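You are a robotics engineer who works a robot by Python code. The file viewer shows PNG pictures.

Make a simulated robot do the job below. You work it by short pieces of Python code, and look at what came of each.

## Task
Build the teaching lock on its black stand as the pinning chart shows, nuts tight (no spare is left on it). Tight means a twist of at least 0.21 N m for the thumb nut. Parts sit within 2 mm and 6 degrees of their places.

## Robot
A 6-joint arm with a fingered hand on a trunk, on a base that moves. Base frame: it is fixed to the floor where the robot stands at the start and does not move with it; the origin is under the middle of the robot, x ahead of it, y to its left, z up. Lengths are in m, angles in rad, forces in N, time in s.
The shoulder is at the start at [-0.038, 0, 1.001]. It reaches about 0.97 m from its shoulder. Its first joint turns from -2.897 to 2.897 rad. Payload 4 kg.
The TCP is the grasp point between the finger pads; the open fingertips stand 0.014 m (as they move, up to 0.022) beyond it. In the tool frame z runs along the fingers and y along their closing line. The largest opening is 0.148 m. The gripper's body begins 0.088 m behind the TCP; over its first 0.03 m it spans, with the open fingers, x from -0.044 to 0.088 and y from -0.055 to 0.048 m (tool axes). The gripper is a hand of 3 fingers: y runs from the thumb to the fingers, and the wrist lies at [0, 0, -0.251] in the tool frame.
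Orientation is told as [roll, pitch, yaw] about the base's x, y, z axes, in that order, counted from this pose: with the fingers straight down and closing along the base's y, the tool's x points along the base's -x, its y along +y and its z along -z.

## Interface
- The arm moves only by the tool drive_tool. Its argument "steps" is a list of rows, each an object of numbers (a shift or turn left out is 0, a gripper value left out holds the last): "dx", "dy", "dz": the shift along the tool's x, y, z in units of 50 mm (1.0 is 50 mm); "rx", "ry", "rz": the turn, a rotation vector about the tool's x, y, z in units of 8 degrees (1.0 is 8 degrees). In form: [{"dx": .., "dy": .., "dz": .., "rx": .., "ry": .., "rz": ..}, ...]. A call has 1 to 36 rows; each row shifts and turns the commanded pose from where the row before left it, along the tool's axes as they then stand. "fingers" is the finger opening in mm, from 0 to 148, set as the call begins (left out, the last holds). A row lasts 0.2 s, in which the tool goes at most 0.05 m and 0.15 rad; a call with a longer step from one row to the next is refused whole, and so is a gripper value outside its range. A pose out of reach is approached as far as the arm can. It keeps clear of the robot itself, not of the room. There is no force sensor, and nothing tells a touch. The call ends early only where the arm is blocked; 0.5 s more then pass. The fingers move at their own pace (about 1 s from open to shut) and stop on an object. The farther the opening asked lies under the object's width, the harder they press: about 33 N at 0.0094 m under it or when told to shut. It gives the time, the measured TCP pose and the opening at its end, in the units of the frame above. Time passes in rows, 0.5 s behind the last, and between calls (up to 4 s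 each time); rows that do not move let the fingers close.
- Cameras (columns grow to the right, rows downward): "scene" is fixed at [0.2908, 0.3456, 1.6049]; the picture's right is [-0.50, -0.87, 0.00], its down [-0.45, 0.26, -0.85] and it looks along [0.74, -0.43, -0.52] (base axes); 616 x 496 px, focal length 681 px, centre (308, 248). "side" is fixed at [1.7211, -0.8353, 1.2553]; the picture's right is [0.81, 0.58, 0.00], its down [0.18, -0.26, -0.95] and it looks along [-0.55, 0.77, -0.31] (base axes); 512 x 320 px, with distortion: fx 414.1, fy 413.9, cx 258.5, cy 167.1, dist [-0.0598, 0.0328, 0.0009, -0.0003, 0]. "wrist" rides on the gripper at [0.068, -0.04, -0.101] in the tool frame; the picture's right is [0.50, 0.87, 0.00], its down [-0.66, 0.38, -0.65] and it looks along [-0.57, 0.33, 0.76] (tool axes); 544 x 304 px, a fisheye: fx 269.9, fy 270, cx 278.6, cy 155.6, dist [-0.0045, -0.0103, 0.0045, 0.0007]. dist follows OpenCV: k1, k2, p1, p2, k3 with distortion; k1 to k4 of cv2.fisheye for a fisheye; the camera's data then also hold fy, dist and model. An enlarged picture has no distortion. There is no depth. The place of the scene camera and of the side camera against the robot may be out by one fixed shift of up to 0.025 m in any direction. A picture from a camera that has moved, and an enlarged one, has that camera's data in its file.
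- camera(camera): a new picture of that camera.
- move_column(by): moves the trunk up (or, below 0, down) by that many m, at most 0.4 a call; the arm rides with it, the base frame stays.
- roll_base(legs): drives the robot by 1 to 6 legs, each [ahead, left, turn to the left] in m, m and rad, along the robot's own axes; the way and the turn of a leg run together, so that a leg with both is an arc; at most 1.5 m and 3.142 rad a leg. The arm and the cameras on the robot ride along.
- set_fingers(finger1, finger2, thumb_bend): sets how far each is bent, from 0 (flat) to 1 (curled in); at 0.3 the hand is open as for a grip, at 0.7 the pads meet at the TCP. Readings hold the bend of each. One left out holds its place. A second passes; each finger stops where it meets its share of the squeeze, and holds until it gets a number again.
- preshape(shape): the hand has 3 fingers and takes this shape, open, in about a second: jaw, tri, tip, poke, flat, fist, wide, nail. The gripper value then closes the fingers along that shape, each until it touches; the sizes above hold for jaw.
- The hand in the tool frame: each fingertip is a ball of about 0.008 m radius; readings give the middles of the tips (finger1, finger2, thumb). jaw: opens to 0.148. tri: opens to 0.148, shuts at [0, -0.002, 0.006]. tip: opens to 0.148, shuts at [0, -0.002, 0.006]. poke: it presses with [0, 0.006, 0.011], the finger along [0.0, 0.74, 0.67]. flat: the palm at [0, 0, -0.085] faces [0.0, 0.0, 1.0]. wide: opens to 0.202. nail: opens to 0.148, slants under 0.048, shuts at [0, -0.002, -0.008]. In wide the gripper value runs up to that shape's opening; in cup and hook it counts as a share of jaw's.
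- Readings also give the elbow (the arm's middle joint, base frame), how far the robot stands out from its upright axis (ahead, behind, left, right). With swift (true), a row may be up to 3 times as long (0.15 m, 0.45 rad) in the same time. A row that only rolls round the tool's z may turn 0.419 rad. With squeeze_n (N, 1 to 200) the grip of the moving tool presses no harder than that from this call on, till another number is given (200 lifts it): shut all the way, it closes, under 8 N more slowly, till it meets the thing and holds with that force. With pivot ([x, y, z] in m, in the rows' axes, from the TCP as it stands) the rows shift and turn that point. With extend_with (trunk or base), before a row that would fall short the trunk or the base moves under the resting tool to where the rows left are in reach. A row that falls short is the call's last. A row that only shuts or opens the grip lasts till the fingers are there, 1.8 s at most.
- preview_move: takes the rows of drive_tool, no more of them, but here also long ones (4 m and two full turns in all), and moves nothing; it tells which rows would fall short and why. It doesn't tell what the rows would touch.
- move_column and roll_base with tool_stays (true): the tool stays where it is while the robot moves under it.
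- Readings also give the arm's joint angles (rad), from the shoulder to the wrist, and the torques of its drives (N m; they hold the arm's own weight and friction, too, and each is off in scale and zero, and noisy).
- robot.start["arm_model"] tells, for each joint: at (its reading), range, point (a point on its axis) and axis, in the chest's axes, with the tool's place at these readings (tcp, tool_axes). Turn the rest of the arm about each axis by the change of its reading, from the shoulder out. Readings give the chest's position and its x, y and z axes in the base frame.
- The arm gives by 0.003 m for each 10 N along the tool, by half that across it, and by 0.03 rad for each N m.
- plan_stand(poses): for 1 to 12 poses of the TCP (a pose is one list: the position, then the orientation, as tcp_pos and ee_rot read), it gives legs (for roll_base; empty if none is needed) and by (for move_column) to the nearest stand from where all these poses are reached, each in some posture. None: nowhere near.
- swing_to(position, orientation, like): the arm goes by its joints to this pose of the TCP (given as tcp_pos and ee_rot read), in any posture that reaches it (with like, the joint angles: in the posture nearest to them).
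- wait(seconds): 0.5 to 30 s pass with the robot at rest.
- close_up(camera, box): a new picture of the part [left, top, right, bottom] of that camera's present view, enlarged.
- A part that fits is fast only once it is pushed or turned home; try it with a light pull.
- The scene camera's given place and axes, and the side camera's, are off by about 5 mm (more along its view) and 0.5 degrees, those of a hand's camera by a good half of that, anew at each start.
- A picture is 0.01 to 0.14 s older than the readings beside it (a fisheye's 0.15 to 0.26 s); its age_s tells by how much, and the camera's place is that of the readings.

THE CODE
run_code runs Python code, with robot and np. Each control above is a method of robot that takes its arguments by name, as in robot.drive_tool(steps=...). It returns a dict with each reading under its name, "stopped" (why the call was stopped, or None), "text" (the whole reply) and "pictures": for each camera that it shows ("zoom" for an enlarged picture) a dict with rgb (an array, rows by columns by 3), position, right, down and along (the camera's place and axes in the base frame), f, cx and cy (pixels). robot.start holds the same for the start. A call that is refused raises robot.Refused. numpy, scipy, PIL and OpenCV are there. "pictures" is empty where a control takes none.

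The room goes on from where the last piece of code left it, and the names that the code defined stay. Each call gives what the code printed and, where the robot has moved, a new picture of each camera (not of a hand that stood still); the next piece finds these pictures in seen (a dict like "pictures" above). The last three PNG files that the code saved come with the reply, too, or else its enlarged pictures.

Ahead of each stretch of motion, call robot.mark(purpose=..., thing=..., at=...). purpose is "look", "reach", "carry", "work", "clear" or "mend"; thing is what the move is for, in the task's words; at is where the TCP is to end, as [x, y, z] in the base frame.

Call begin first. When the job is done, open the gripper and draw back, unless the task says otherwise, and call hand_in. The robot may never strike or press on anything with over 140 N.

Request:
begin()

```text
The code runs in /workdir/runs/start0.
clock: 0.0
tcp_pos: [0.3775, -0.1186, 1.0149]
ee_rot: [0.0, -0.001, -0.001]
opening: 0.1479
shape: jaw
bend: [0.3, 0.3, 0.3]
fingertips: [[0.0711, 0.041, 0.0057], [-0.0711, 0.0406, 0.0064], [0.0002, -0.0822, 0.006]]
joint angles: [0.325, -0.026, 0.0, 1.805, 0.068, 1.176, -1.916]
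joint torques: [0.85, -10.93, -0.12, -4.65, -0.1, -0.02, 0.02]
elbow: [0.0617, -0.0096, 1.3592]
trunk travel left (down, up): [-0.15, 0.167]
robot x, y, heading: [-0.0015, -0.0004, -0.002]
stands out: [0.46, 0.316, 0.34, 0.26]
chest position: [-0.0675, 0.0002, 1.007]
chest axes: [[0.9806, 0.0, -0.196], [0.0, 1.0, 0.0], [0.196, 0.0, 0.9806]]
at 0 s; pictures: scene, wrist, side
```

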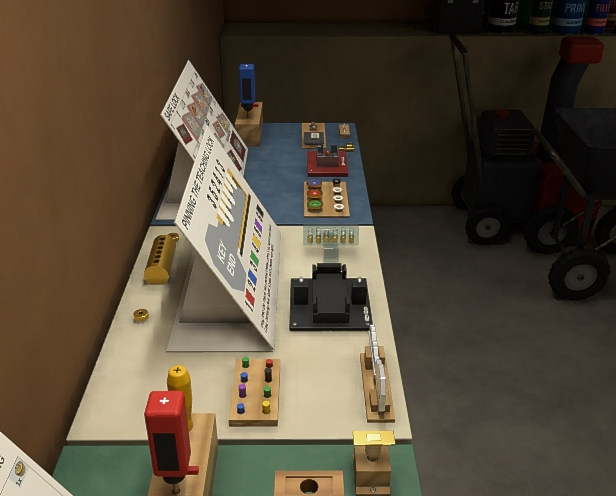

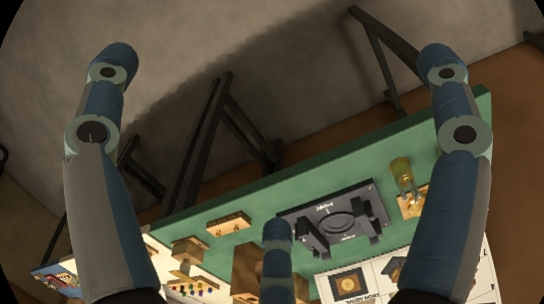

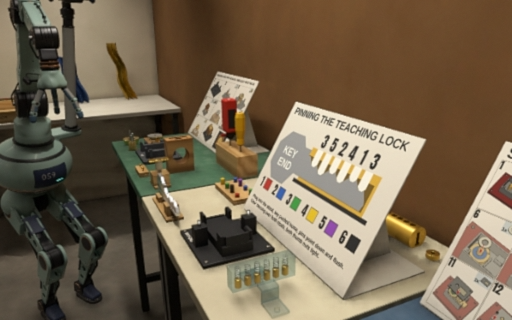

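```python
from PIL import Image
import json
print({k:(v if k not in('pictures',) else None) for k,v in robot.start.items()})
for c,p in robot.start['pictures'].items():
    print(c,{k:v for k,v in p.items() if k!='rgb'})
def cu(cam,box,name):
    r=robot.close_up(camera=cam,box=box)
    p=r['pictures']['zoom']
    Image.fromarray(p['rgb']).save(name+'.png')
    print(name,p['rgb'].shape,{k:v for k,v in p.items() if k!='rgb'})
    return p
a=cu('side',[250,95,430,245],'a')
b=cu('side',[250,165,380,255],'b')
c=cu('scene',[120,200,420,440],'c')
```

```text
{'stopped': None, 'text': 'clock: 0.0\ntcp_pos: [0.3775, -0.1186, 1.0149]\nee_rot: [0.0, -0.001, -0.001]\nopening: 0.1479\nshape: jaw\nbend: [0.3, 0.3, 0.3]\nfingertips: [[0.0711, 0.041, 0.0057], [-0.0711, 0.0406, 0.0064], [0.0002, -0.0822, 0.006]]\njoint angles: [0.325, -0.026, 0.0, 1.805, 0.068, 1.176, -1.916]\njoint torques: [0.85, -10.93, -0.12, -4.65, -0.1, -0.02, 0.02]\nelbow: [0.0617, -0.0096, 1.3592]\ntrunk travel left (down, up): [-0.15, 0.167]\nrobot x, y, heading: [-0.0015, -0.0004, -0.002]\nstands out: [0.46, 0.316, 0.34, 0.26]\nchest position: [-0.0675, 0.0002, 1.007]\nchest axes: [[0.9806, 0.0, -0.196], [0.0, 1.0, 0.0], [0.196, 0.0, 0.9806]]', 'clock': 0.0, 'tcp_pos': [0.3775, -0.1186, 1.0149], 'ee_rot': [0.0, -0.001, -0.001], 'opening': 0.1479, 'shape': 'jaw', 'bend': [0.3, 0.3, 0.3], 'fingertips': [[0.0711, 0.041, 0.0057], [-0.0711, 0.0406, 0.0064], [0.0002, -0.0822, 0.006]], 'joint angles': [0.325, -0.026, 0.0, 1.805, 0.068, 1.176, -1.916], 'joint torques': [0.85, -10.93, -0.12, -4.65, -0.1, -0.02, 0.02], 'elbow': [0.0617, -0.0096, 1.3592], 'trunk travel left (down, up)': [-0.15, 0.167], 'robot x, y, heading': [-0.0015, -0.0004, -0.002], 'stands out': [0.46, 0.316, 0.34, 0.26], 'chest position': [-0.0675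, 0.0002, 1.007], 'chest axes': [[0.9806, 0.0, -0.196], [0.0, 1.0, 0.0], [0.196, 0.0, 0.9806]], 'pictures': None, 'arm_model': {'at': [0.32481, -0.02548, 0.0, 1.80415, 0.06772, 1.17635, -1.91585], 'range': [[-2.86234, 2.86234], [-1.46608, 2.05949], [0.0, 0.0], [0.03491, 2.56563], [-2.86234, 2.86234], [-2.00713, 2.00713], [-3.00197, 3.00197]], 'point': [[0.03, 0.0, -0.1675], [0.03, 0.0, 0.0], [0.0273, 0.0009, 0.1123], [0.057, -0.0091, 0.3752], [0.167, -0.0461, 0.3896], [0.3849, -0.1195, 0.3411], [0.3986, -0.1195, 0.2725]], 'axis': [[0.0, 0.0, -1.0], [0.3192, 0.9477, 0.0], [0.0, 0.0, 0.0], [0.3192, 0.9477, 0.0], [0.9273, -0.3123, -0.2064], [0.3317, 0.941, 0.0663], [0.196, 0.0, -0.9806]], 'slides': [False, False, False, False, False, False, False], 'tcp': [0.434, -0.1196, 0.0953], 'tool_axes': [[-0.9806, 0.0, -0.196], [0.0, 1.0, 0.0], [0.196, 0.0, -0.9806]]}}
scene {'position': array([0.2908, 0.3456, 1.6049]), 'right': array([-0.5005, -0.8657,  0.    ]), 'down': array([-0.4504,  0.2604, -0.854 ]), 'along': array([ 0.7393, -0.4274, -0.5203]), 'f': 681.4, 'cx': 308.0, 'cy': 248.0, 'age_s': 0.102}
wrist {'position': array([ 0.3078, -0.1582,  1.117 ]), 'right': array([-5.003e-01,  8.658e-01,  1.000e-04]), 'down': array([0.6555, 0.3787, 0.6535]), 'along': array([ 0.5657,  0.327 , -0.757 ]), 'f': 269.9, 'cx': 278.6, 'cy': 155.6, 'fy': 270.0, 'dist': array([-0.0045, -0.0103,  0.0045,  0.0007]), 'model': 'fisheye', 'age_s': 0.158}
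side {'position': array([ 1.7211, -0.8353,  1.2553]), 'right': array([0.815 , 0.5795, 0.    ]), 'down': array([ 0.1819, -0.2558, -0.9495]), 'along': array([-0.5502,  0.7738, -0.3139]), 'f': 414.1, 'cx': 258.5, 'cy': 167.1, 'fy': 413.9, 'dist': array([-0.0598,  0.0328,  0.0009, -0.0003,  0.    ]), 'model': 'radial', 'age_s': 0.111}
a (320, 512, 3) {'position': array([ 1.7211, -0.8353,  1.2553]), 'right': array([0.815 , 0.5795, 0.    ]), 'down': array([ 0.1819, -0.2558, -0.9495]), 'along': array([-0.5502,  0.7738, -0.3139]), 'f': 873.4, 'cx': 81.8, 'cy': 153.9, 'age_s': 0.111}
b (320, 512, 3) {'position': array([ 1.7211, -0.8353,  1.2553]), 'right': array([0.815 , 0.5795, 0.    ]), 'down': array([ 0.1819, -0.2558, -0.9495]), 'along': array([-0.5502,  0.7738, -0.3139]), 'f': 1462.0, 'cx': 54.8, 'cy': 7.5, 'age_s': 0.111}
c (496, 616, 3) {'position': array([0.2908, 0.3456, 1.6049]), 'right': array([-0.5005, -0.8657,  0.    ]), 'down': array([-0.4504,  0.2604, -0.854 ]), 'along': array([ 0.7393, -0.4274, -0.5203]), 'f': 1399.1, 'cx': 386.0, 'cy': 100.2, 'age_s': 0.102}
at 0 s; pictures: a.png, b.png, c.png
```

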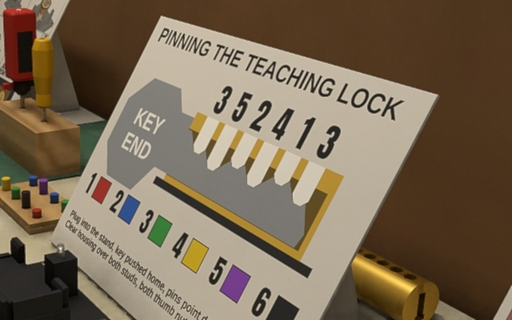

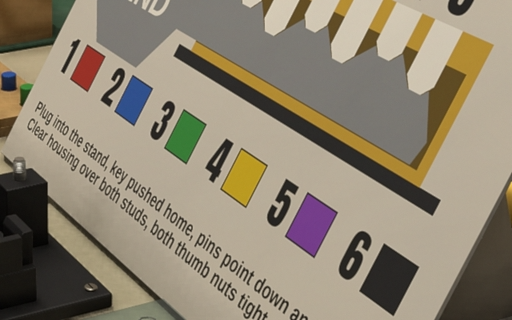

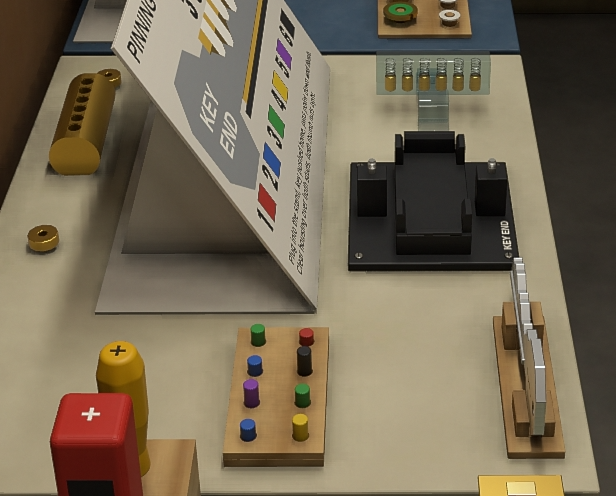

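```python
a=cu('side',[252,185,352,255],'a')
b=cu('scene',[280,215,390,335],'b')
c=cu('scene',[215,320,405,440],'c')
```

```text
a (320, 512, 3) {'position': array([ 1.7211, -0.8353,  1.2553]), 'right': array([0.815 , 0.5795, 0.    ]), 'down': array([ 0.1819, -0.2558, -0.9495]), 'along': array([-0.5502,  0.7738, -0.3139]), 'f': 1878.7, 'cx': 57.5, 'cy': -81.1, 'age_s': 0.111}
b (496, 616, 3) {'position': array([0.2908, 0.3456, 1.6049]), 'right': array([-0.5005, -0.8657,  0.    ]), 'down': array([-0.4504,  0.2604, -0.854 ]), 'along': array([ 0.7393, -0.4274, -0.5203]), 'f': 2816.3, 'cx': 196.4, 'cy': 136.4, 'age_s': 0.102}
c (496, 616, 3) {'position': array([0.2908, 0.3456, 1.6049]), 'right': array([-0.5005, -0.8657,  0.    ]), 'down': array([-0.4504,  0.2604, -0.854 ]), 'along': array([ 0.7393, -0.4274, -0.5203]), 'f': 2209.1, 'cx': 301.5, 'cy': -180.0, 'age_s': 0.102}
at 0 s; pictures: a.png, b.png, c.png
```

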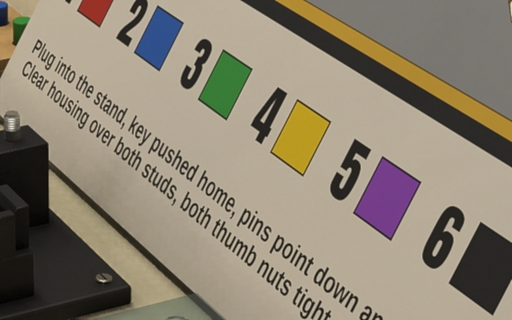

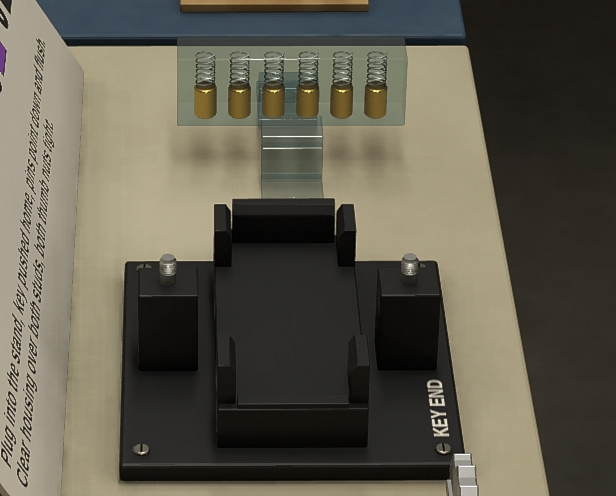

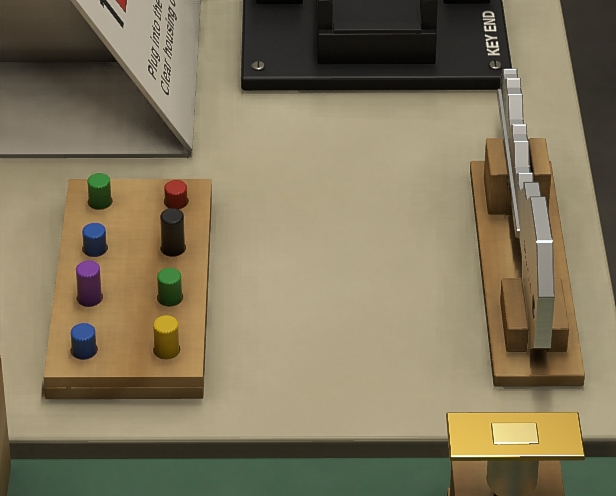

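```python
a=cu('side',[175,200,305,320],'a')
b=cu('side',[140,160,260,230],'b')
c=cu('side',[370,200,460,270],'c')
```

```text
a (320, 512, 3) {'position': array([ 1.7211, -0.8353,  1.2553]), 'right': array([0.815 , 0.5795, 0.    ]), 'down': array([ 0.1819, -0.2558, -0.9495]), 'along': array([-0.5502,  0.7738, -0.3139]), 'f': 1091.6, 'cx': 305.0, 'cy': -86.8, 'age_s': 0.111}
b (320, 512, 3) {'position': array([ 1.7211, -0.8353,  1.2553]), 'right': array([0.815 , 0.5795, 0.    ]), 'down': array([ 0.1819, -0.2558, -0.9495]), 'along': array([-0.5502,  0.7738, -0.3139]), 'f': 1756.5, 'cx': 505.3, 'cy': 40.9, 'age_s': 0.111}
c (320, 512, 3) {'position': array([ 1.7211, -0.8353,  1.2553]), 'right': array([0.815 , 0.5795, 0.    ]), 'down': array([ 0.1819, -0.2558, -0.9495]), 'along': array([-0.5502,  0.7738, -0.3139]), 'f': 1858.4, 'cx': -454.7, 'cy': -148.5, 'age_s': 0.111}
at 0 s; pictures: a.png, b.png, c.png
```

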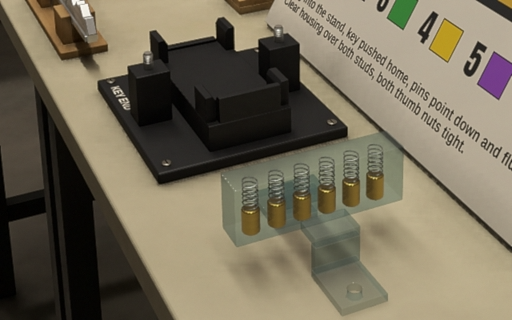

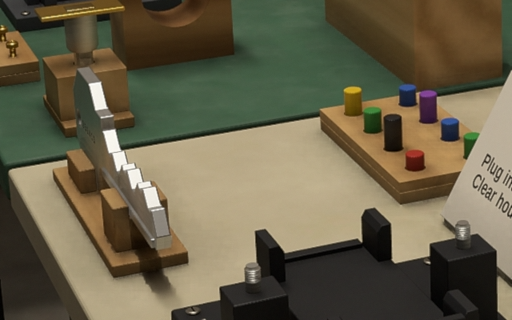

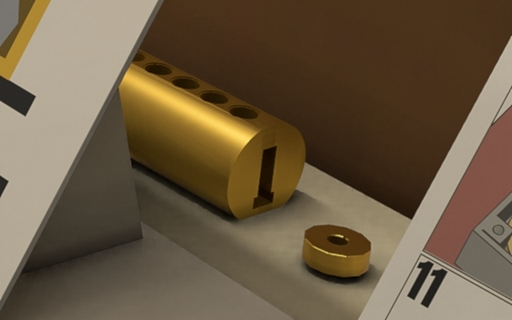

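```python
a=cu('scene',[120,222,222,304],'a')
b=cu('scene',[110,280,212,362],'b')
c=cu('side',[290,230,380,290],'c')
```

```text
a (496, 616, 3) {'position': array([0.2908, 0.3456, 1.6049]), 'right': array([-0.5005, -0.8657,  0.    ]), 'down': array([-0.4504,  0.2604, -0.854 ]), 'along': array([ 0.7393, -0.4274, -0.5203]), 'f': 4115.0, 'cx': 1135.4, 'cy': 157.4, 'age_s': 0.102}
b (496, 616, 3) {'position': array([0.2908, 0.3456, 1.6049]), 'right': array([-0.5005, -0.8657,  0.    ]), 'down': array([-0.4504,  0.2604, -0.854 ]), 'along': array([ 0.7393, -0.4274, -0.5203]), 'f': 4115.0, 'cx': 1195.8, 'cy': -192.9, 'age_s': 0.102}
c (320, 512, 3) {'position': array([ 1.7211, -0.8353,  1.2553]), 'right': array([0.815 , 0.5795, 0.    ]), 'down': array([ 0.1819, -0.2558, -0.9495]), 'along': array([-0.5502,  0.7738, -0.3139]), 'f': 2169.4, 'cx': -148.0, 'cy': -330.0, 'age_s': 0.111}
at 0 s; pictures: a.png, b.png, c.png
```

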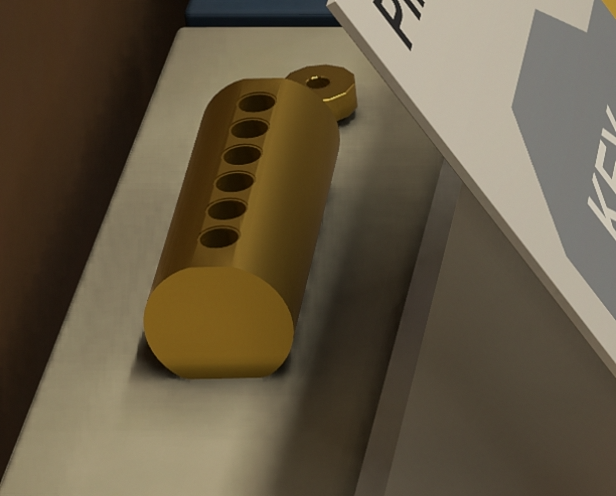

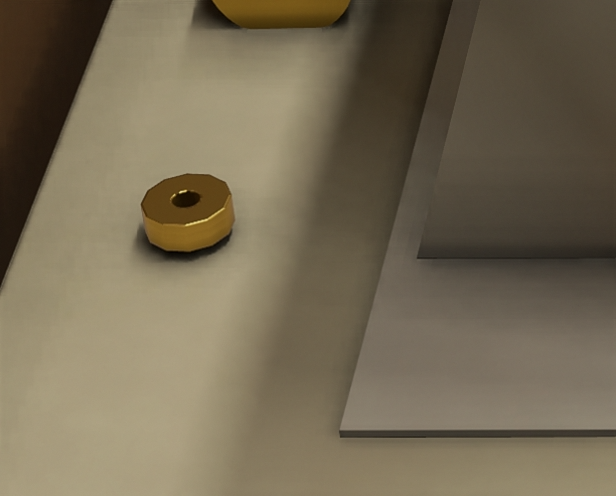

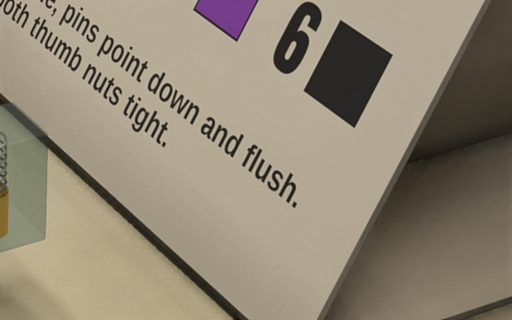

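```python
a=cu('side',[215,245,310,320],'a')
b=cu('side',[135,165,220,228],'b')
c=cu('side',[180,205,280,270],'c')
```

```text
a (320, 512, 3) {'position': array([ 1.7211, -0.8353,  1.2553]), 'right': array([0.815 , 0.5795, 0.    ]), 'down': array([ 0.1819, -0.2558, -0.9495]), 'along': array([-0.5502,  0.7738, -0.3139]), 'f': 1742.9, 'cx': 238.9, 'cy': -328.7, 'age_s': 0.111}
b (320, 512, 3) {'position': array([ 1.7211, -0.8353,  1.2553]), 'right': array([0.815 , 0.5795, 0.    ]), 'down': array([ 0.1819, -0.2558, -0.9495]), 'along': array([-0.5502,  0.7738, -0.3139]), 'f': 2090.0, 'cx': 666.5, 'cy': 10.8, 'age_s': 0.111}
c (320, 512, 3) {'position': array([ 1.7211, -0.8353,  1.2553]), 'right': array([0.815 , 0.5795, 0.    ]), 'down': array([ 0.1819, -0.2558, -0.9495]), 'along': array([-0.5502,  0.7738, -0.3139]), 'f': 2024.2, 'cx': 396.0, 'cy': -185.7, 'age_s': 0.111}
at 0 s; pictures: a.png, b.png, c.png
```

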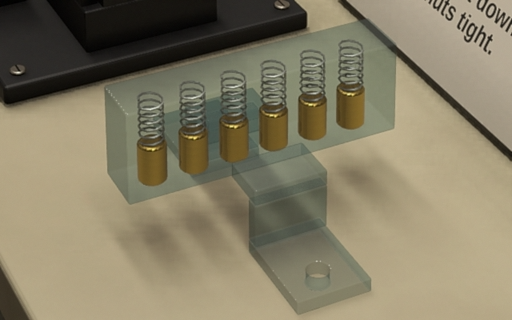

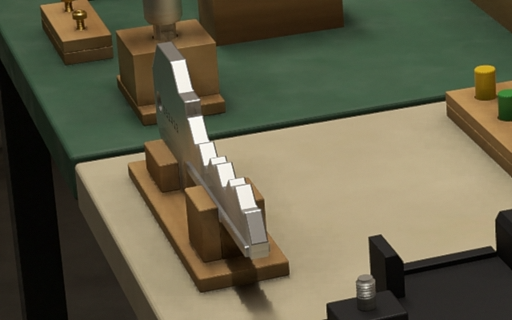

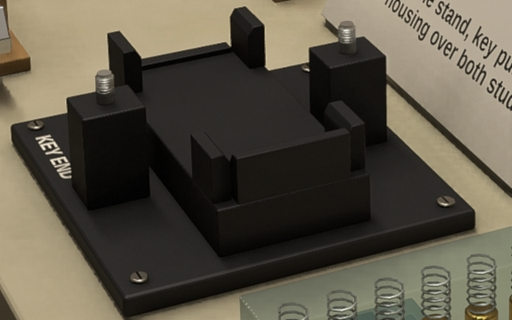

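```python
import cv2
from scipy.spatial.transform import Rotation as Rot
from scipy.optimize import least_squares
from PIL import ImageDraw
np.set_printoptions(precision=4,suppress=True,linewidth=160)
P={}
def cu(cam,box,name,scale=2,show=True):
    r=robot.close_up(camera=cam,box=box)
    p=r['pictures']['zoom']; P[name]=p
    if show: sv(p,name,scale)
    return p
def sv(p,name,scale=2,gamma=1.0,box=None):
    a=p['rgb']
    if gamma!=1.0: a=(255*(a/255.)**gamma).astype(np.uint8)
    im=Image.fromarray(a)
    if box is not None: im=im.crop(box)
    im=im.resize((im.width*scale,im.height*scale),Image.BICUBIC)
    im.save(name+'.png')
def camR(p):
    M=np.array([p['right'],p['down'],p['along']],float).T
    u,s,vt=np.linalg.svd(M); return u@vt
def ray(p,u,v):
    f=p['f'];fy=p.get('fy',f)
    x=(u-p['cx'])/f;y=(v-p['cy'])/fy
    m=p.get('model')
    if m=='fisheye':
        td=np.hypot(x,y);t=td;k=p['dist']
        for i in range(20): t=td/(1+k[0]*t**2+k[1]*t**4+k[2]*t**6+k[3]*t**8)
        d=np.array([x/td*np.sin(t),y/td*np.sin(t),np.cos(t)]) if td>1e-9 else np.array([0,0,1.])
    elif m=='radial':
        q=cv2.undistortPoints(np.array([[[x,y]]],float),np.eye(3),np.array(p['dist'],float))[0,0]
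        d=np.array([q[0],q[1],1])
    else: d=np.array([x,y,1.])
    d=camR(p)@d
    return np.array(p['position'],float),d/np.linalg.norm(d)
def proj(p,X):
    X=np.atleast_2d(X);c=(X-p['position'])@camR(p)
    f=p['f'];fy=p.get('fy',f);m=p.get('model')
    if m=='fisheye':
        r=np.hypot(c[:,0],c[:,1]);t=np.arctan2(r,c[:,2]);k=p['dist']
        td=t*(1+k[0]*t**2+k[1]*t**4+k[2]*t**6+k[3]*t**8)
        x=c[:,0]/r*td;y=c[:,1]/r*td
    else:
        x=c[:,0]/c[:,2];y=c[:,1]/c[:,2]
        if m=='radial':
            k=p['dist'];r2=x*x+y*y;g=1+k[0]*r2+k[1]*r2**2+k[4]*r2**3
            x,y=x*g+2*k[2]*x*y+k[3]*(r2+2*x*x),y*g+k[2]*(r2+2*y*y)+2*k[3]*x*y
    return np.stack([x*f+p['cx'],y*fy+p['cy']],1)
def tri(*obs):
    A=np.zeros((3,3));b=np.zeros(3);R=[]
    for n,u,v in obs:
        o,d=ray(P[n] if isinstance(n,str) else n,u,v);M=np.eye(3)-np.outer(d,d);A+=M;b+=M@o;R.append((o,M))
    X=np.linalg.solve(A,b)
    return X,np.array([np.linalg.norm(M@(X-o)) for o,M in R])
def onz(n,u,v,z):
    o,d=ray(P[n] if isinstance(n,str) else n,u,v);return o+d*(z-o[2])/d[2]
cu('scene',[279,254,381,336],'s_stand',show=False); sv(P['s_stand'],'s_stand',2,0.6)
cu('side',[180,208,278,270],'d_stand',show=False); sv(P['d_stand'],'d_stand',2,0.6)
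```

```text
at 0 s; pictures: s_stand.png, d_stand.png
```

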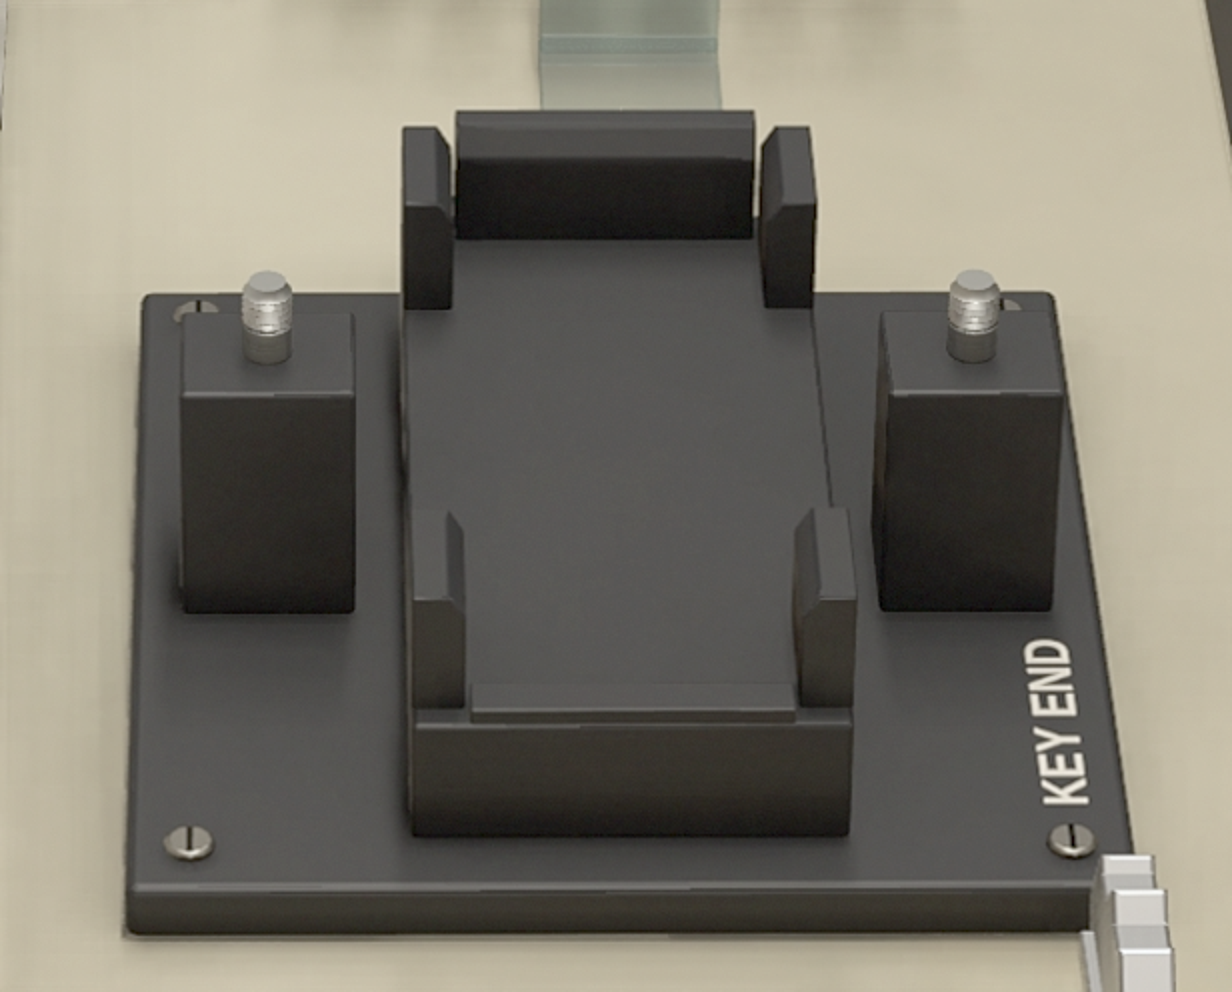

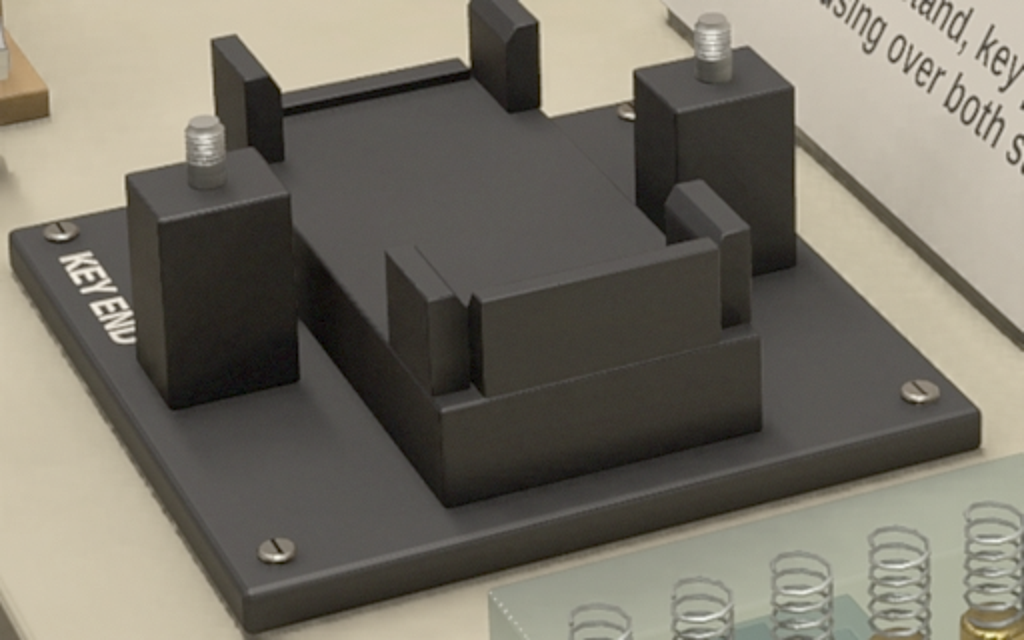

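```python
pairs={'studF':((975,279),(204,122)),'studB':((267,281),(712,19)),'scrKF':((1071,838),(60,230)),'scrKB':((188,842),(634,110)),
'scrEF':((998,309),(276,549)),'scrEB':((197,312),(920,390)),'plEF':((1054,292),(245,600)),'plEB':((143,295),(981,411)),
'postF_KF':((1063,393),(127,176)),'postF_EF':((1047,311),(160,220)),'postF_EB':((881,311),(291,193)),'postB_EB':((184,313),(795,87)),'postB_EF':((354,313),(678,109)),'postB_KF':((355,394),(634,69)),
'wallTopF':((754,111),(483,300)),'wallTopB':((456,111),(718,248)),'lipF':((795,683),(282,108)),'lipB':((472,684),(471,69))}
for k,(a,b) in pairs.items():
    X,e=tri(('s_stand',a[0]/2,a[1]/2),('d_stand',b[0]/2,b[1]/2));print(k,X,e*1000)
cu('scene',[279,200,381,282],'s_hous');cu('side',[215,245,310,320],'d_hous')
```

```text
studF [ 1.1731 -0.277   0.8854] [0.718 0.718]
studB [ 1.2274 -0.1799  0.8863] [0.8449 0.8449]
scrKF [ 1.1041 -0.2518  0.8308] [0.1749 0.1749]
scrKB [ 1.1702 -0.1336  0.8317] [0.5319 0.5319]
scrEF [ 1.2308 -0.3226  0.8307] [0.8678 0.8678]
scrEB [ 1.2969 -0.2048  0.8318] [1.5147 1.5147]
plEF [ 1.2344 -0.336   0.8276] [1.3646 1.3646]
plEB [ 1.3092 -0.2011  0.8293] [1.5493 1.5493]
postF_KF [ 1.1567 -0.2832  0.8713] [0.8062 0.8062]
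postF_EF [ 1.1764 -0.2938  0.8717] [0.5525 0.5525]
postF_EB [ 1.1897 -0.2706  0.8719] [0.8832 0.8832]
postB_EB [ 1.2442 -0.1738  0.8727] [1.1763 1.1763]
postB_EF [ 1.2306 -0.197   0.8728] [1.3336 1.3336]
postB_KF [ 1.2109 -0.1861  0.8726] [1.0562 1.0562]
wallTopF [ 1.2501 -0.2843  0.8721] [1.5552 1.5552]
wallTopB [ 1.2742 -0.2417  0.8724] [1.3466 1.3466]
lipF [ 1.135  -0.2173  0.8542] [3.1504 3.1504]
lipB [ 1.1571 -0.1759  0.8545] [0.7395 0.7395]
at 0 s; pictures: s_hous.png, d_hous.png
```

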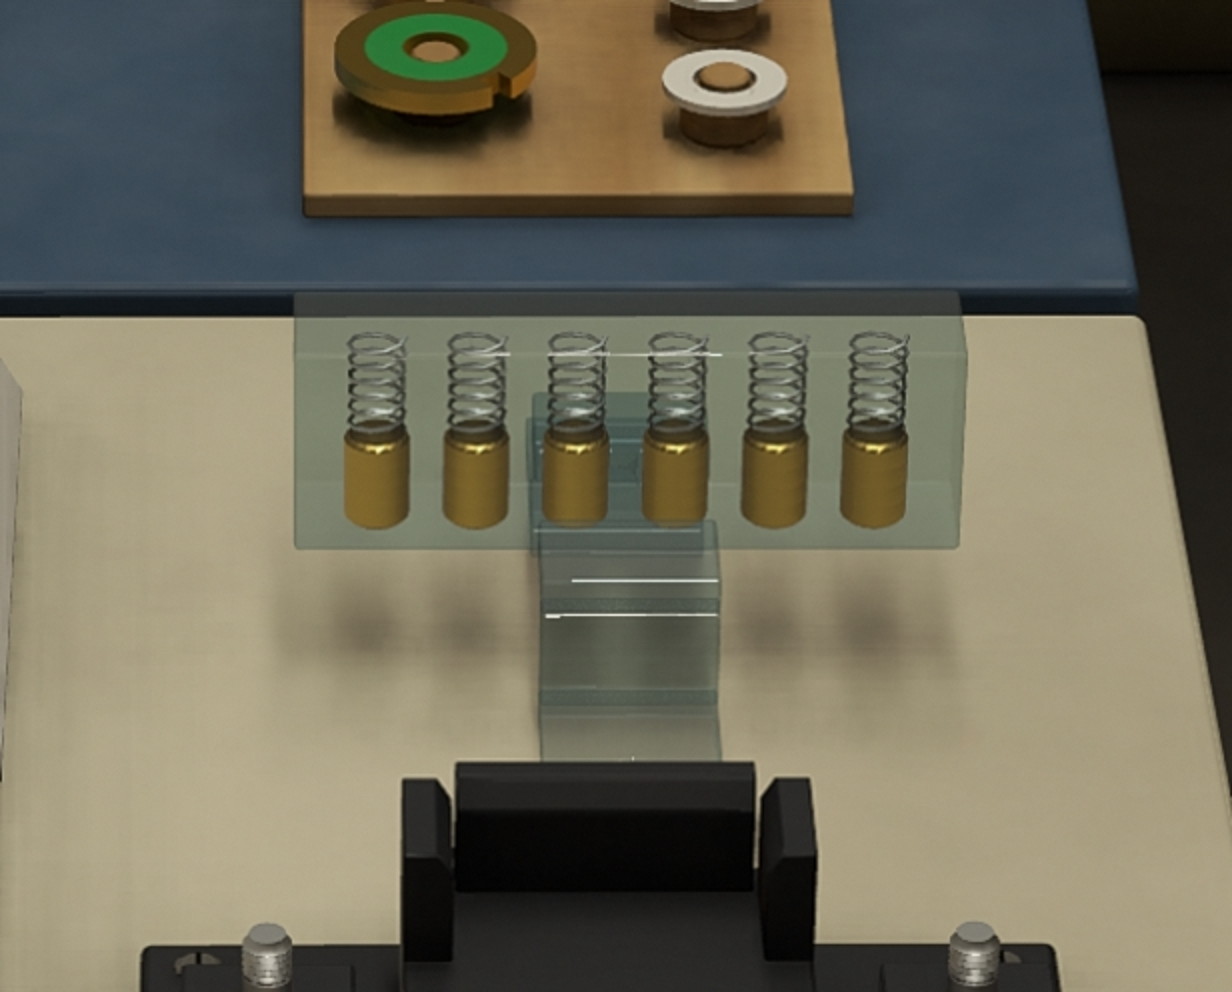

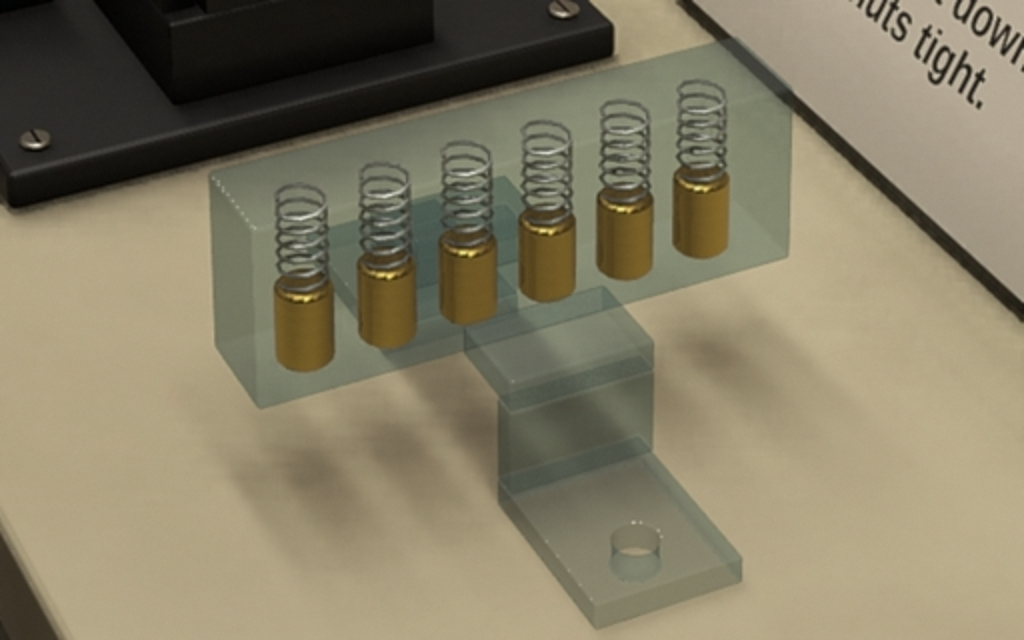

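```python
th=np.radians(-29.2);O=np.array([1.20025,-0.22845,0]);RB=Rot.from_euler('z',th).as_matrix()
def B(X): return (np.array(X)-O)@RB
def W(b): return np.array(b)@RB.T+O
for k,(a,b) in pairs.items():
    X,e=tri(('s_stand',a[0]/2,a[1]/2),('d_stand',b[0]/2,b[1]/2));print(k,B(X)*1000,e[0]*1000)
hp={'top_KF':((967,353),(210,176)),'top_EF':((958,292),(254,230)),'top_EB':((295,293),(792,92)),'top_KB':((294,355),(737,38)),'bot_KF':((958,547),(216,345)),'bot_EF':((951,483),(260,407)),'bot_EB':((296,483),(789,256))}
for k,(a,b) in hp.items():
    X,e=tri(('s_hous',a[0]/2,a[1]/2),('d_hous',b[0]/2,b[1]/2));print(k,B(X)*1000,e[0]*1000)
cu('scene',[120,222,222,304],'s_plug',show=False);sv(P['s_plug'],'s_plug',2,0.7);cu('side',[372,203,457,263],'d_plug',show=False);sv(P['d_plug'],'d_plug',2,0.7)
```

```text
studF [ -0.038  -55.6577 885.4149] 0.7180037206144575
studB [ -0.0037  55.6167 886.3096] 0.8448689598963847
scrKF [-72.4804 -67.2964 830.7702] 0.17486919276124616
scrKB [-72.4738  68.1234 831.7295] 0.5319317000967377
scrEF [ 72.6056 -67.3166 830.6654] 0.8678061660629408
scrEB [ 72.8228  67.8235 831.7699] 1.5147167226180045
plEF [ 82.3048 -77.2366 827.6115] 1.3646170243518048
plEB [ 81.7823  77.0012 829.3156] 1.5492802512683588
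postF_KF [-11.2593 -69.0471 871.2982] 0.8061706170718904
postF_EF [ 11.1004 -68.7141 871.6519] 0.552508781486253
postF_EB [ 11.3921 -41.9757 871.851 ] 0.8832297367010955
postB_EB [ 11.701   69.1028 872.6755] 1.1763317567561375
postB_EF [ 11.1666  42.257  872.7942] 1.333556250992129
postB_KF [-11.3993  42.1855 872.6037] 1.056191724672486
wallTopF [ 70.7311 -24.4743 872.1046] 1.555206258355409
wallTopB [ 71.0606  24.5285 872.393 ] 1.346616482046598
lipF [-62.4248 -22.1018 854.2113] 3.150367648712433
lipB [-63.3276  24.8563 854.4648] 0.7394979787189204
top_KF [185.9448 -67.9531 883.9601] 1.8990927273260574
top_EF [207.7808 -67.7454 884.1591] 2.22456101369924
top_EB [209.0313  50.5027 884.6576] 2.150359301194304
top_KB [185.7342  50.8142 885.1651] 2.0619411169135655
bot_KF [185.0587 -67.5812 844.5514] 2.1280269927800393
bot_EF [207.8985 -67.7129 844.4635] 2.523843319683749
bot_EB [208.7231  50.824  845.5201] 2.5279329568642317
at 0 s; pictures: s_plug.png, d_plug.png
```

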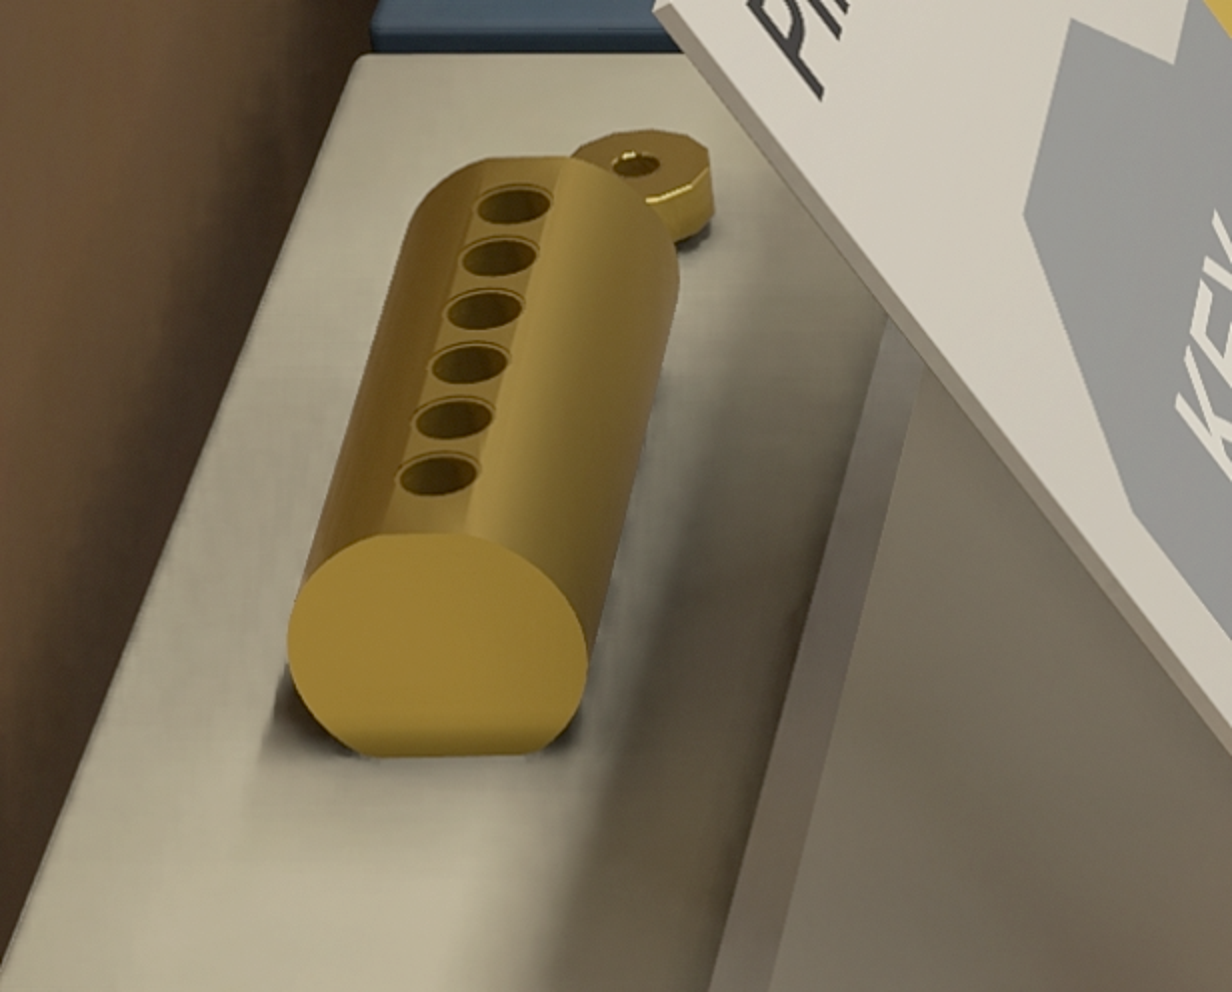

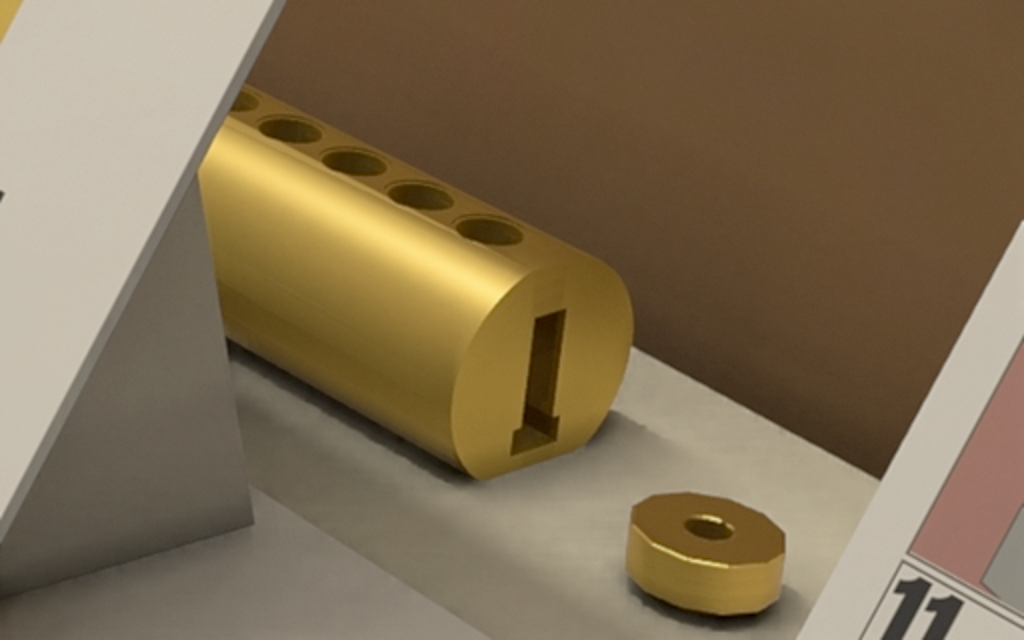

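```python
pp={'h1':((514,204),(489,230)),'h2':((499,256),(420,196)),'h3':((484,309),(354,162)),'h4':((469,363),(290,129)),'nut1':((634,163),(708,527))}
for k,(a,b) in pp.items():
    X,e=tri(('s_plug',a[0]/2,a[1]/2),('d_plug',b[0]/2,b[1]/2));print(k,B(X)*1000,e[0]*1000)
cu('scene',[205,348,307,430],'s_pins');cu('side',[195,163,280,216],'d_pins')
```

```text
h1 [182.5589 351.1938 867.2405] 2.6373923647836297
h2 [164.6179 350.6995 867.1089] 2.4465816582646815
h3 [146.6654 350.2278 867.1287] 2.3961728114021414
h4 [128.7065 349.6969 867.1866] 2.349285318455585
nut1 [249.2248 343.7287 836.8208] 2.906350186477492
at 0 s; pictures: s_pins.png, d_pins.png
```

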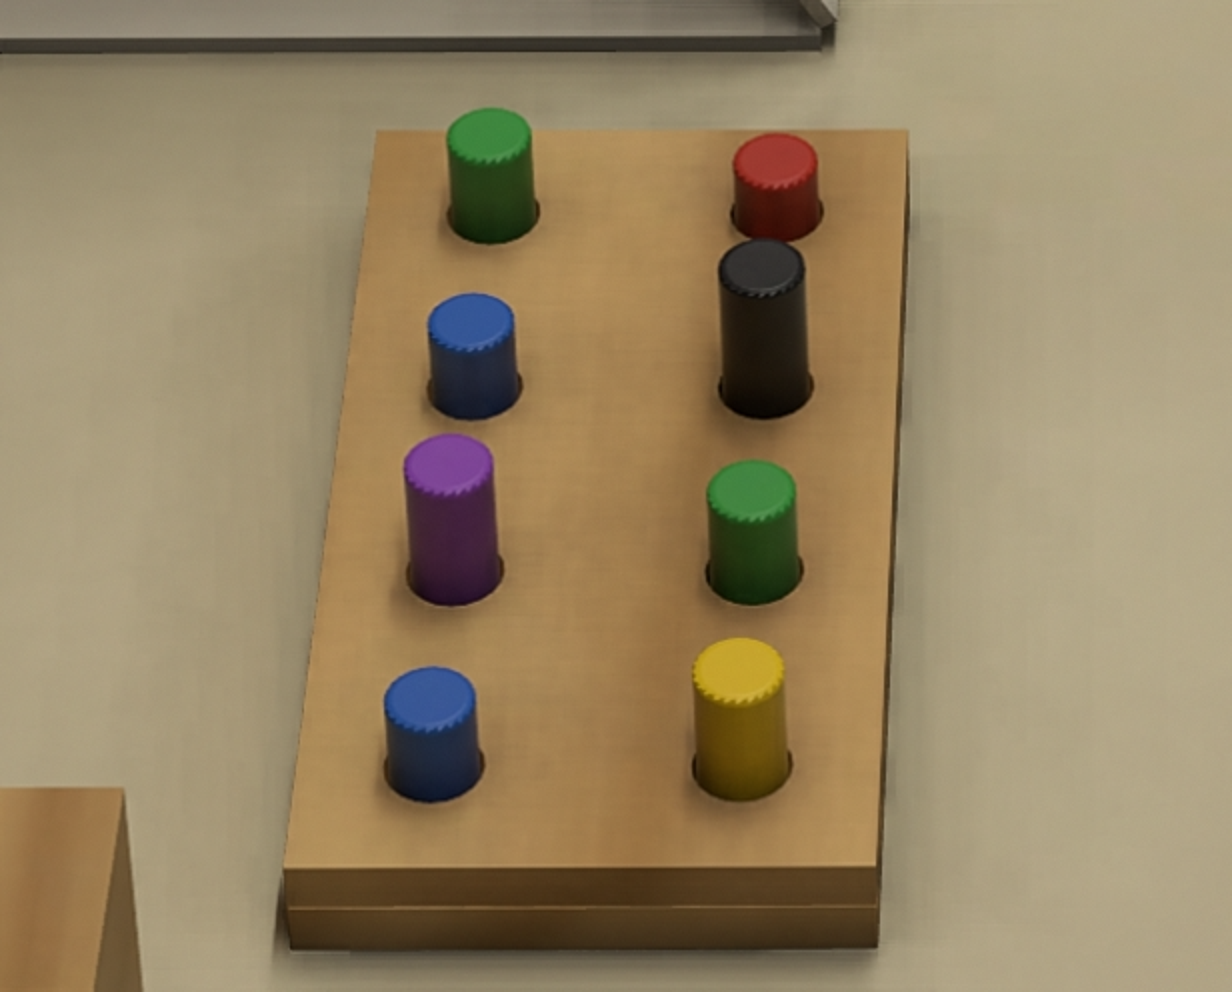

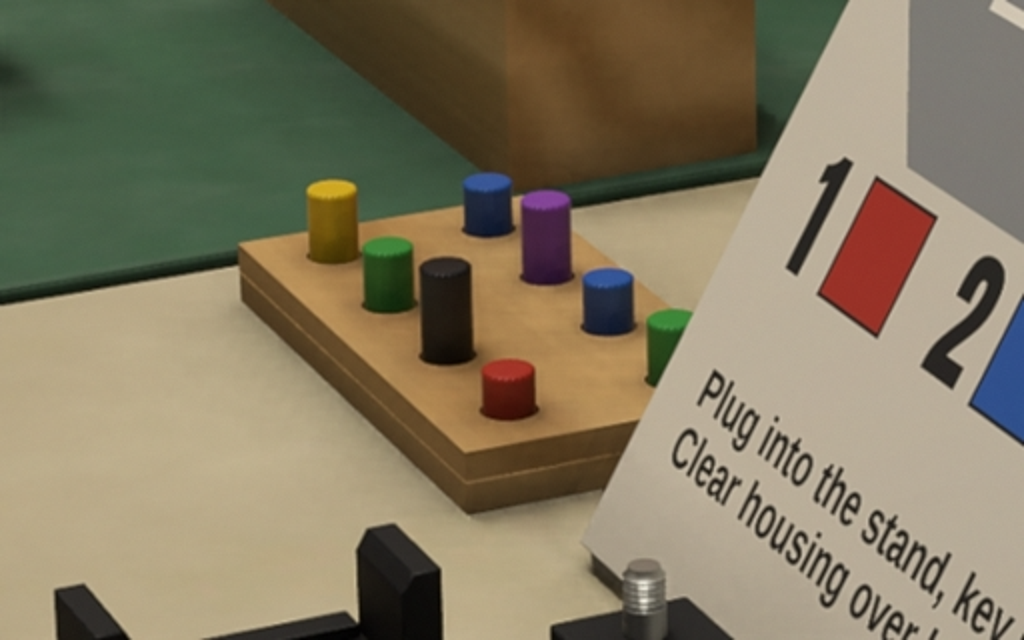

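```python
cu('scene',[315,320,440,425],'s_key');cu('side',[128,166,218,226],'d_key')
```

```text
at 0 s; pictures: s_key.png, d_key.png
```

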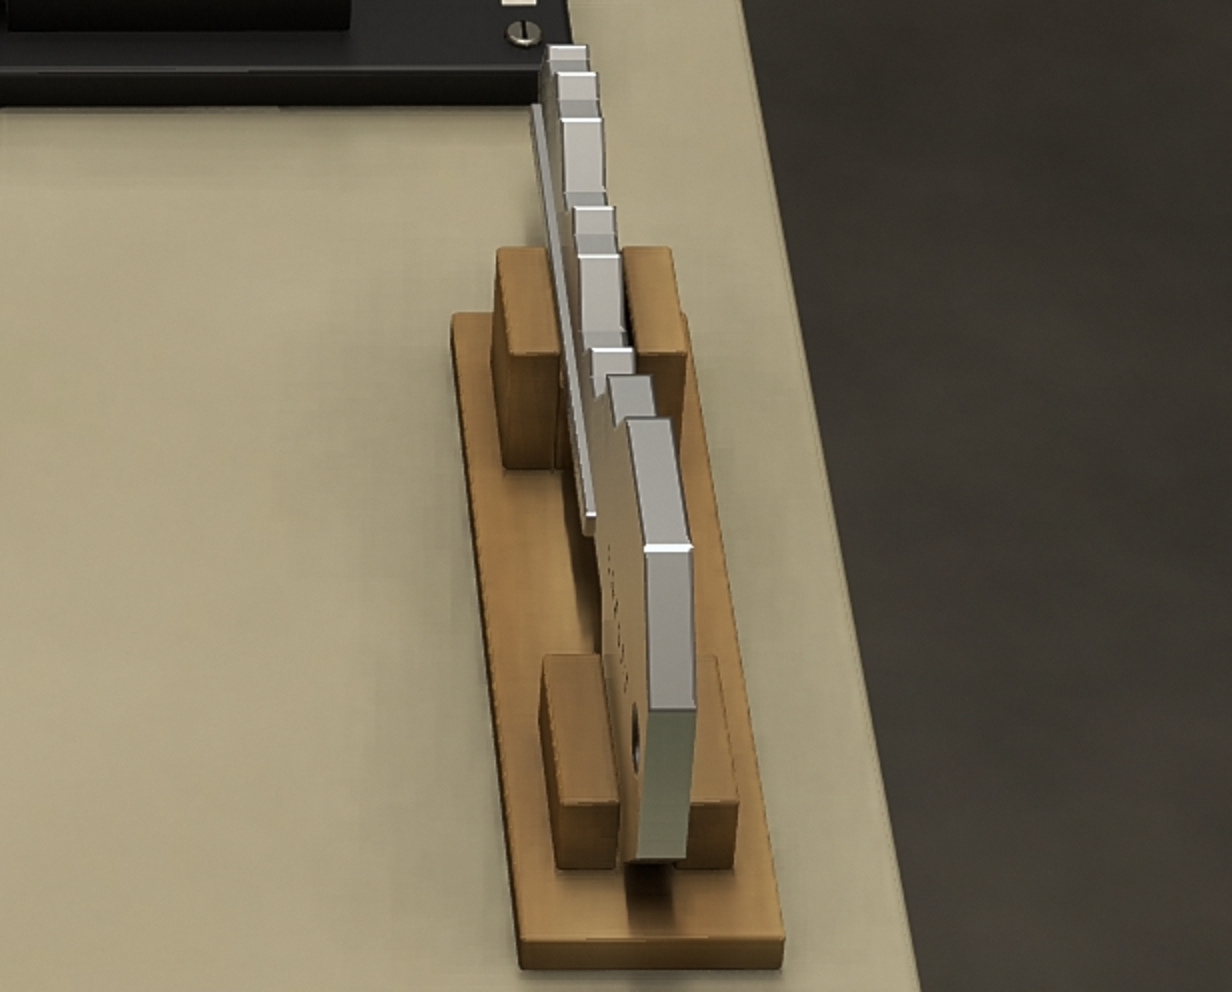

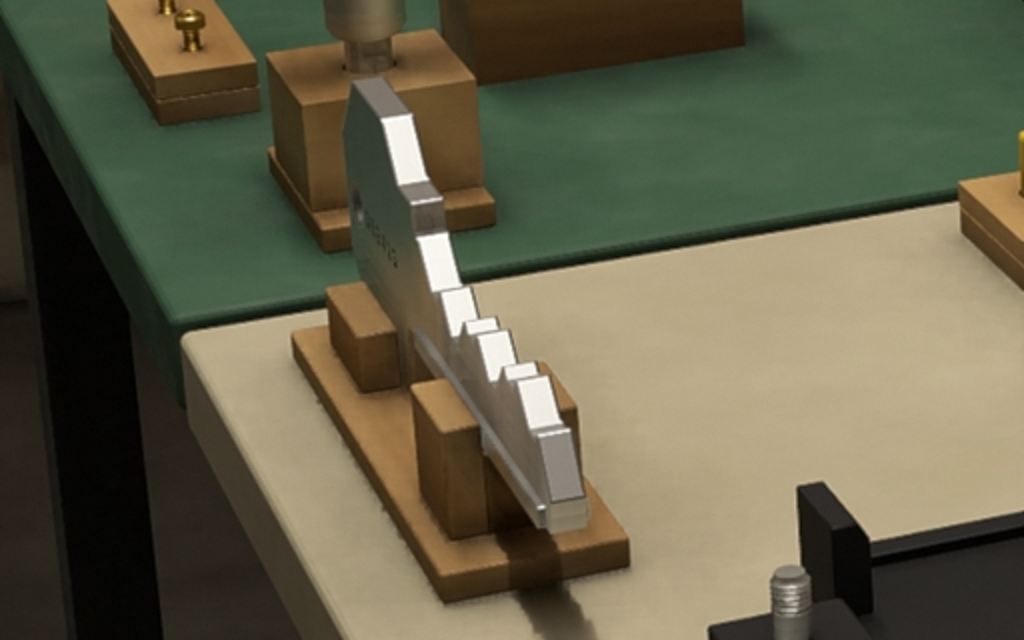

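```python
pinp={'yellow':((738,668),(332,189)),'greenF':((751,488),(388,246)),'black':((762,266),(446,267)),'red':((775,160),(509,370)),'blueK':((430,696),(488,182)),'purple':((449,462),(546,200)),'blue2':((471,320),(608,278)),'greenB':((489,134),(672,319)),
'trayKF':((877,867),(238,245)),'trayEF':((907,130),(467,453))}
for k,(a,b) in pinp.items():
    X,e=tri(('s_pins',a[0]/2,a[1]/2),('d_pins',b[0]/2,b[1]/2));print(k,B(X)*1000,e[0]*1000)
kp={'bowtopK_F':((693,547),(353,82)),'bowtopK_B':((644,547),(383,78)),'bowtopE_F':((669,418),(382,119)),'bowtopE_B':((626,418),(412,114)),'shF':((651,375),(412,204)),'shB':((608,375),(442,199)),
'holdKF':((783,938),(291,331)),'holdEB':((452,313),(628,538)),'holdEF':((686,313),(444,572)),'blkEF':((670,247),(443,432))}
for k,(a,b) in kp.items():
    X,e=tri(('s_key',a[0]/2,a[1]/2),('d_key',b[0]/2,b[1]/2));print(k,B(X)*1000,e[0]*1000)
cu('scene',[50,90,440,450],'s_all');cu('side',[130,85,490,320],'d_all')
```

```text
yellow [-299.5427  109.9041  852.5205] 1.0099530356856854
greenF [-263.7623  109.8764  850.1031] 0.744736196846074
black [-228.0247  109.7792  857.0652] 0.42702785935821636
red [-192.3392  109.8143  845.0417] 0.1929129980652988
blueK [-299.4625  149.6239  848.1598] 0.8522011166175576
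purple [-263.7426  149.4921  855.2281] 0.6038487738002906
blue2 [-228.0333  149.4553  847.9395] 0.4379923299714172
greenB [-192.5679  149.3107  850.3846] 0.2749609539431959
trayKF [-317.2963   92.0885  835.1561] 1.0396380688578195
trayEF [-174.5972   92.2139  835.1894] 0.05148553426661473
bowtopK_F [-293.1915  -73.1674  896.5091] 1.053996607020609
bowtopK_B [-293.1175  -65.4992  896.4836] 1.282732021821159
bowtopE_F [-262.2629  -72.7821  896.7188] 1.187487208627783
bowtopE_B [-262.3391  -65.5575  896.8774] 1.0932940040545462
shF [-236.1815  -72.9045  883.6227] 0.7789146566780989
shB [-236.2177  -65.6441  883.722 ] 0.8351254823025371
holdKF [-310.1776  -90.4108  826.4406] 1.2053900718418604
holdEB [-152.1569  -47.5781  826.801 ] 0.27149758027588583
holdEF [-152.5669  -90.3622  826.7528] 0.3450717048528067
blkEF [-166.8684  -84.7391  854.2478] 0.14210908150724172
at 0 s; pictures: s_all.png, d_all.png
```

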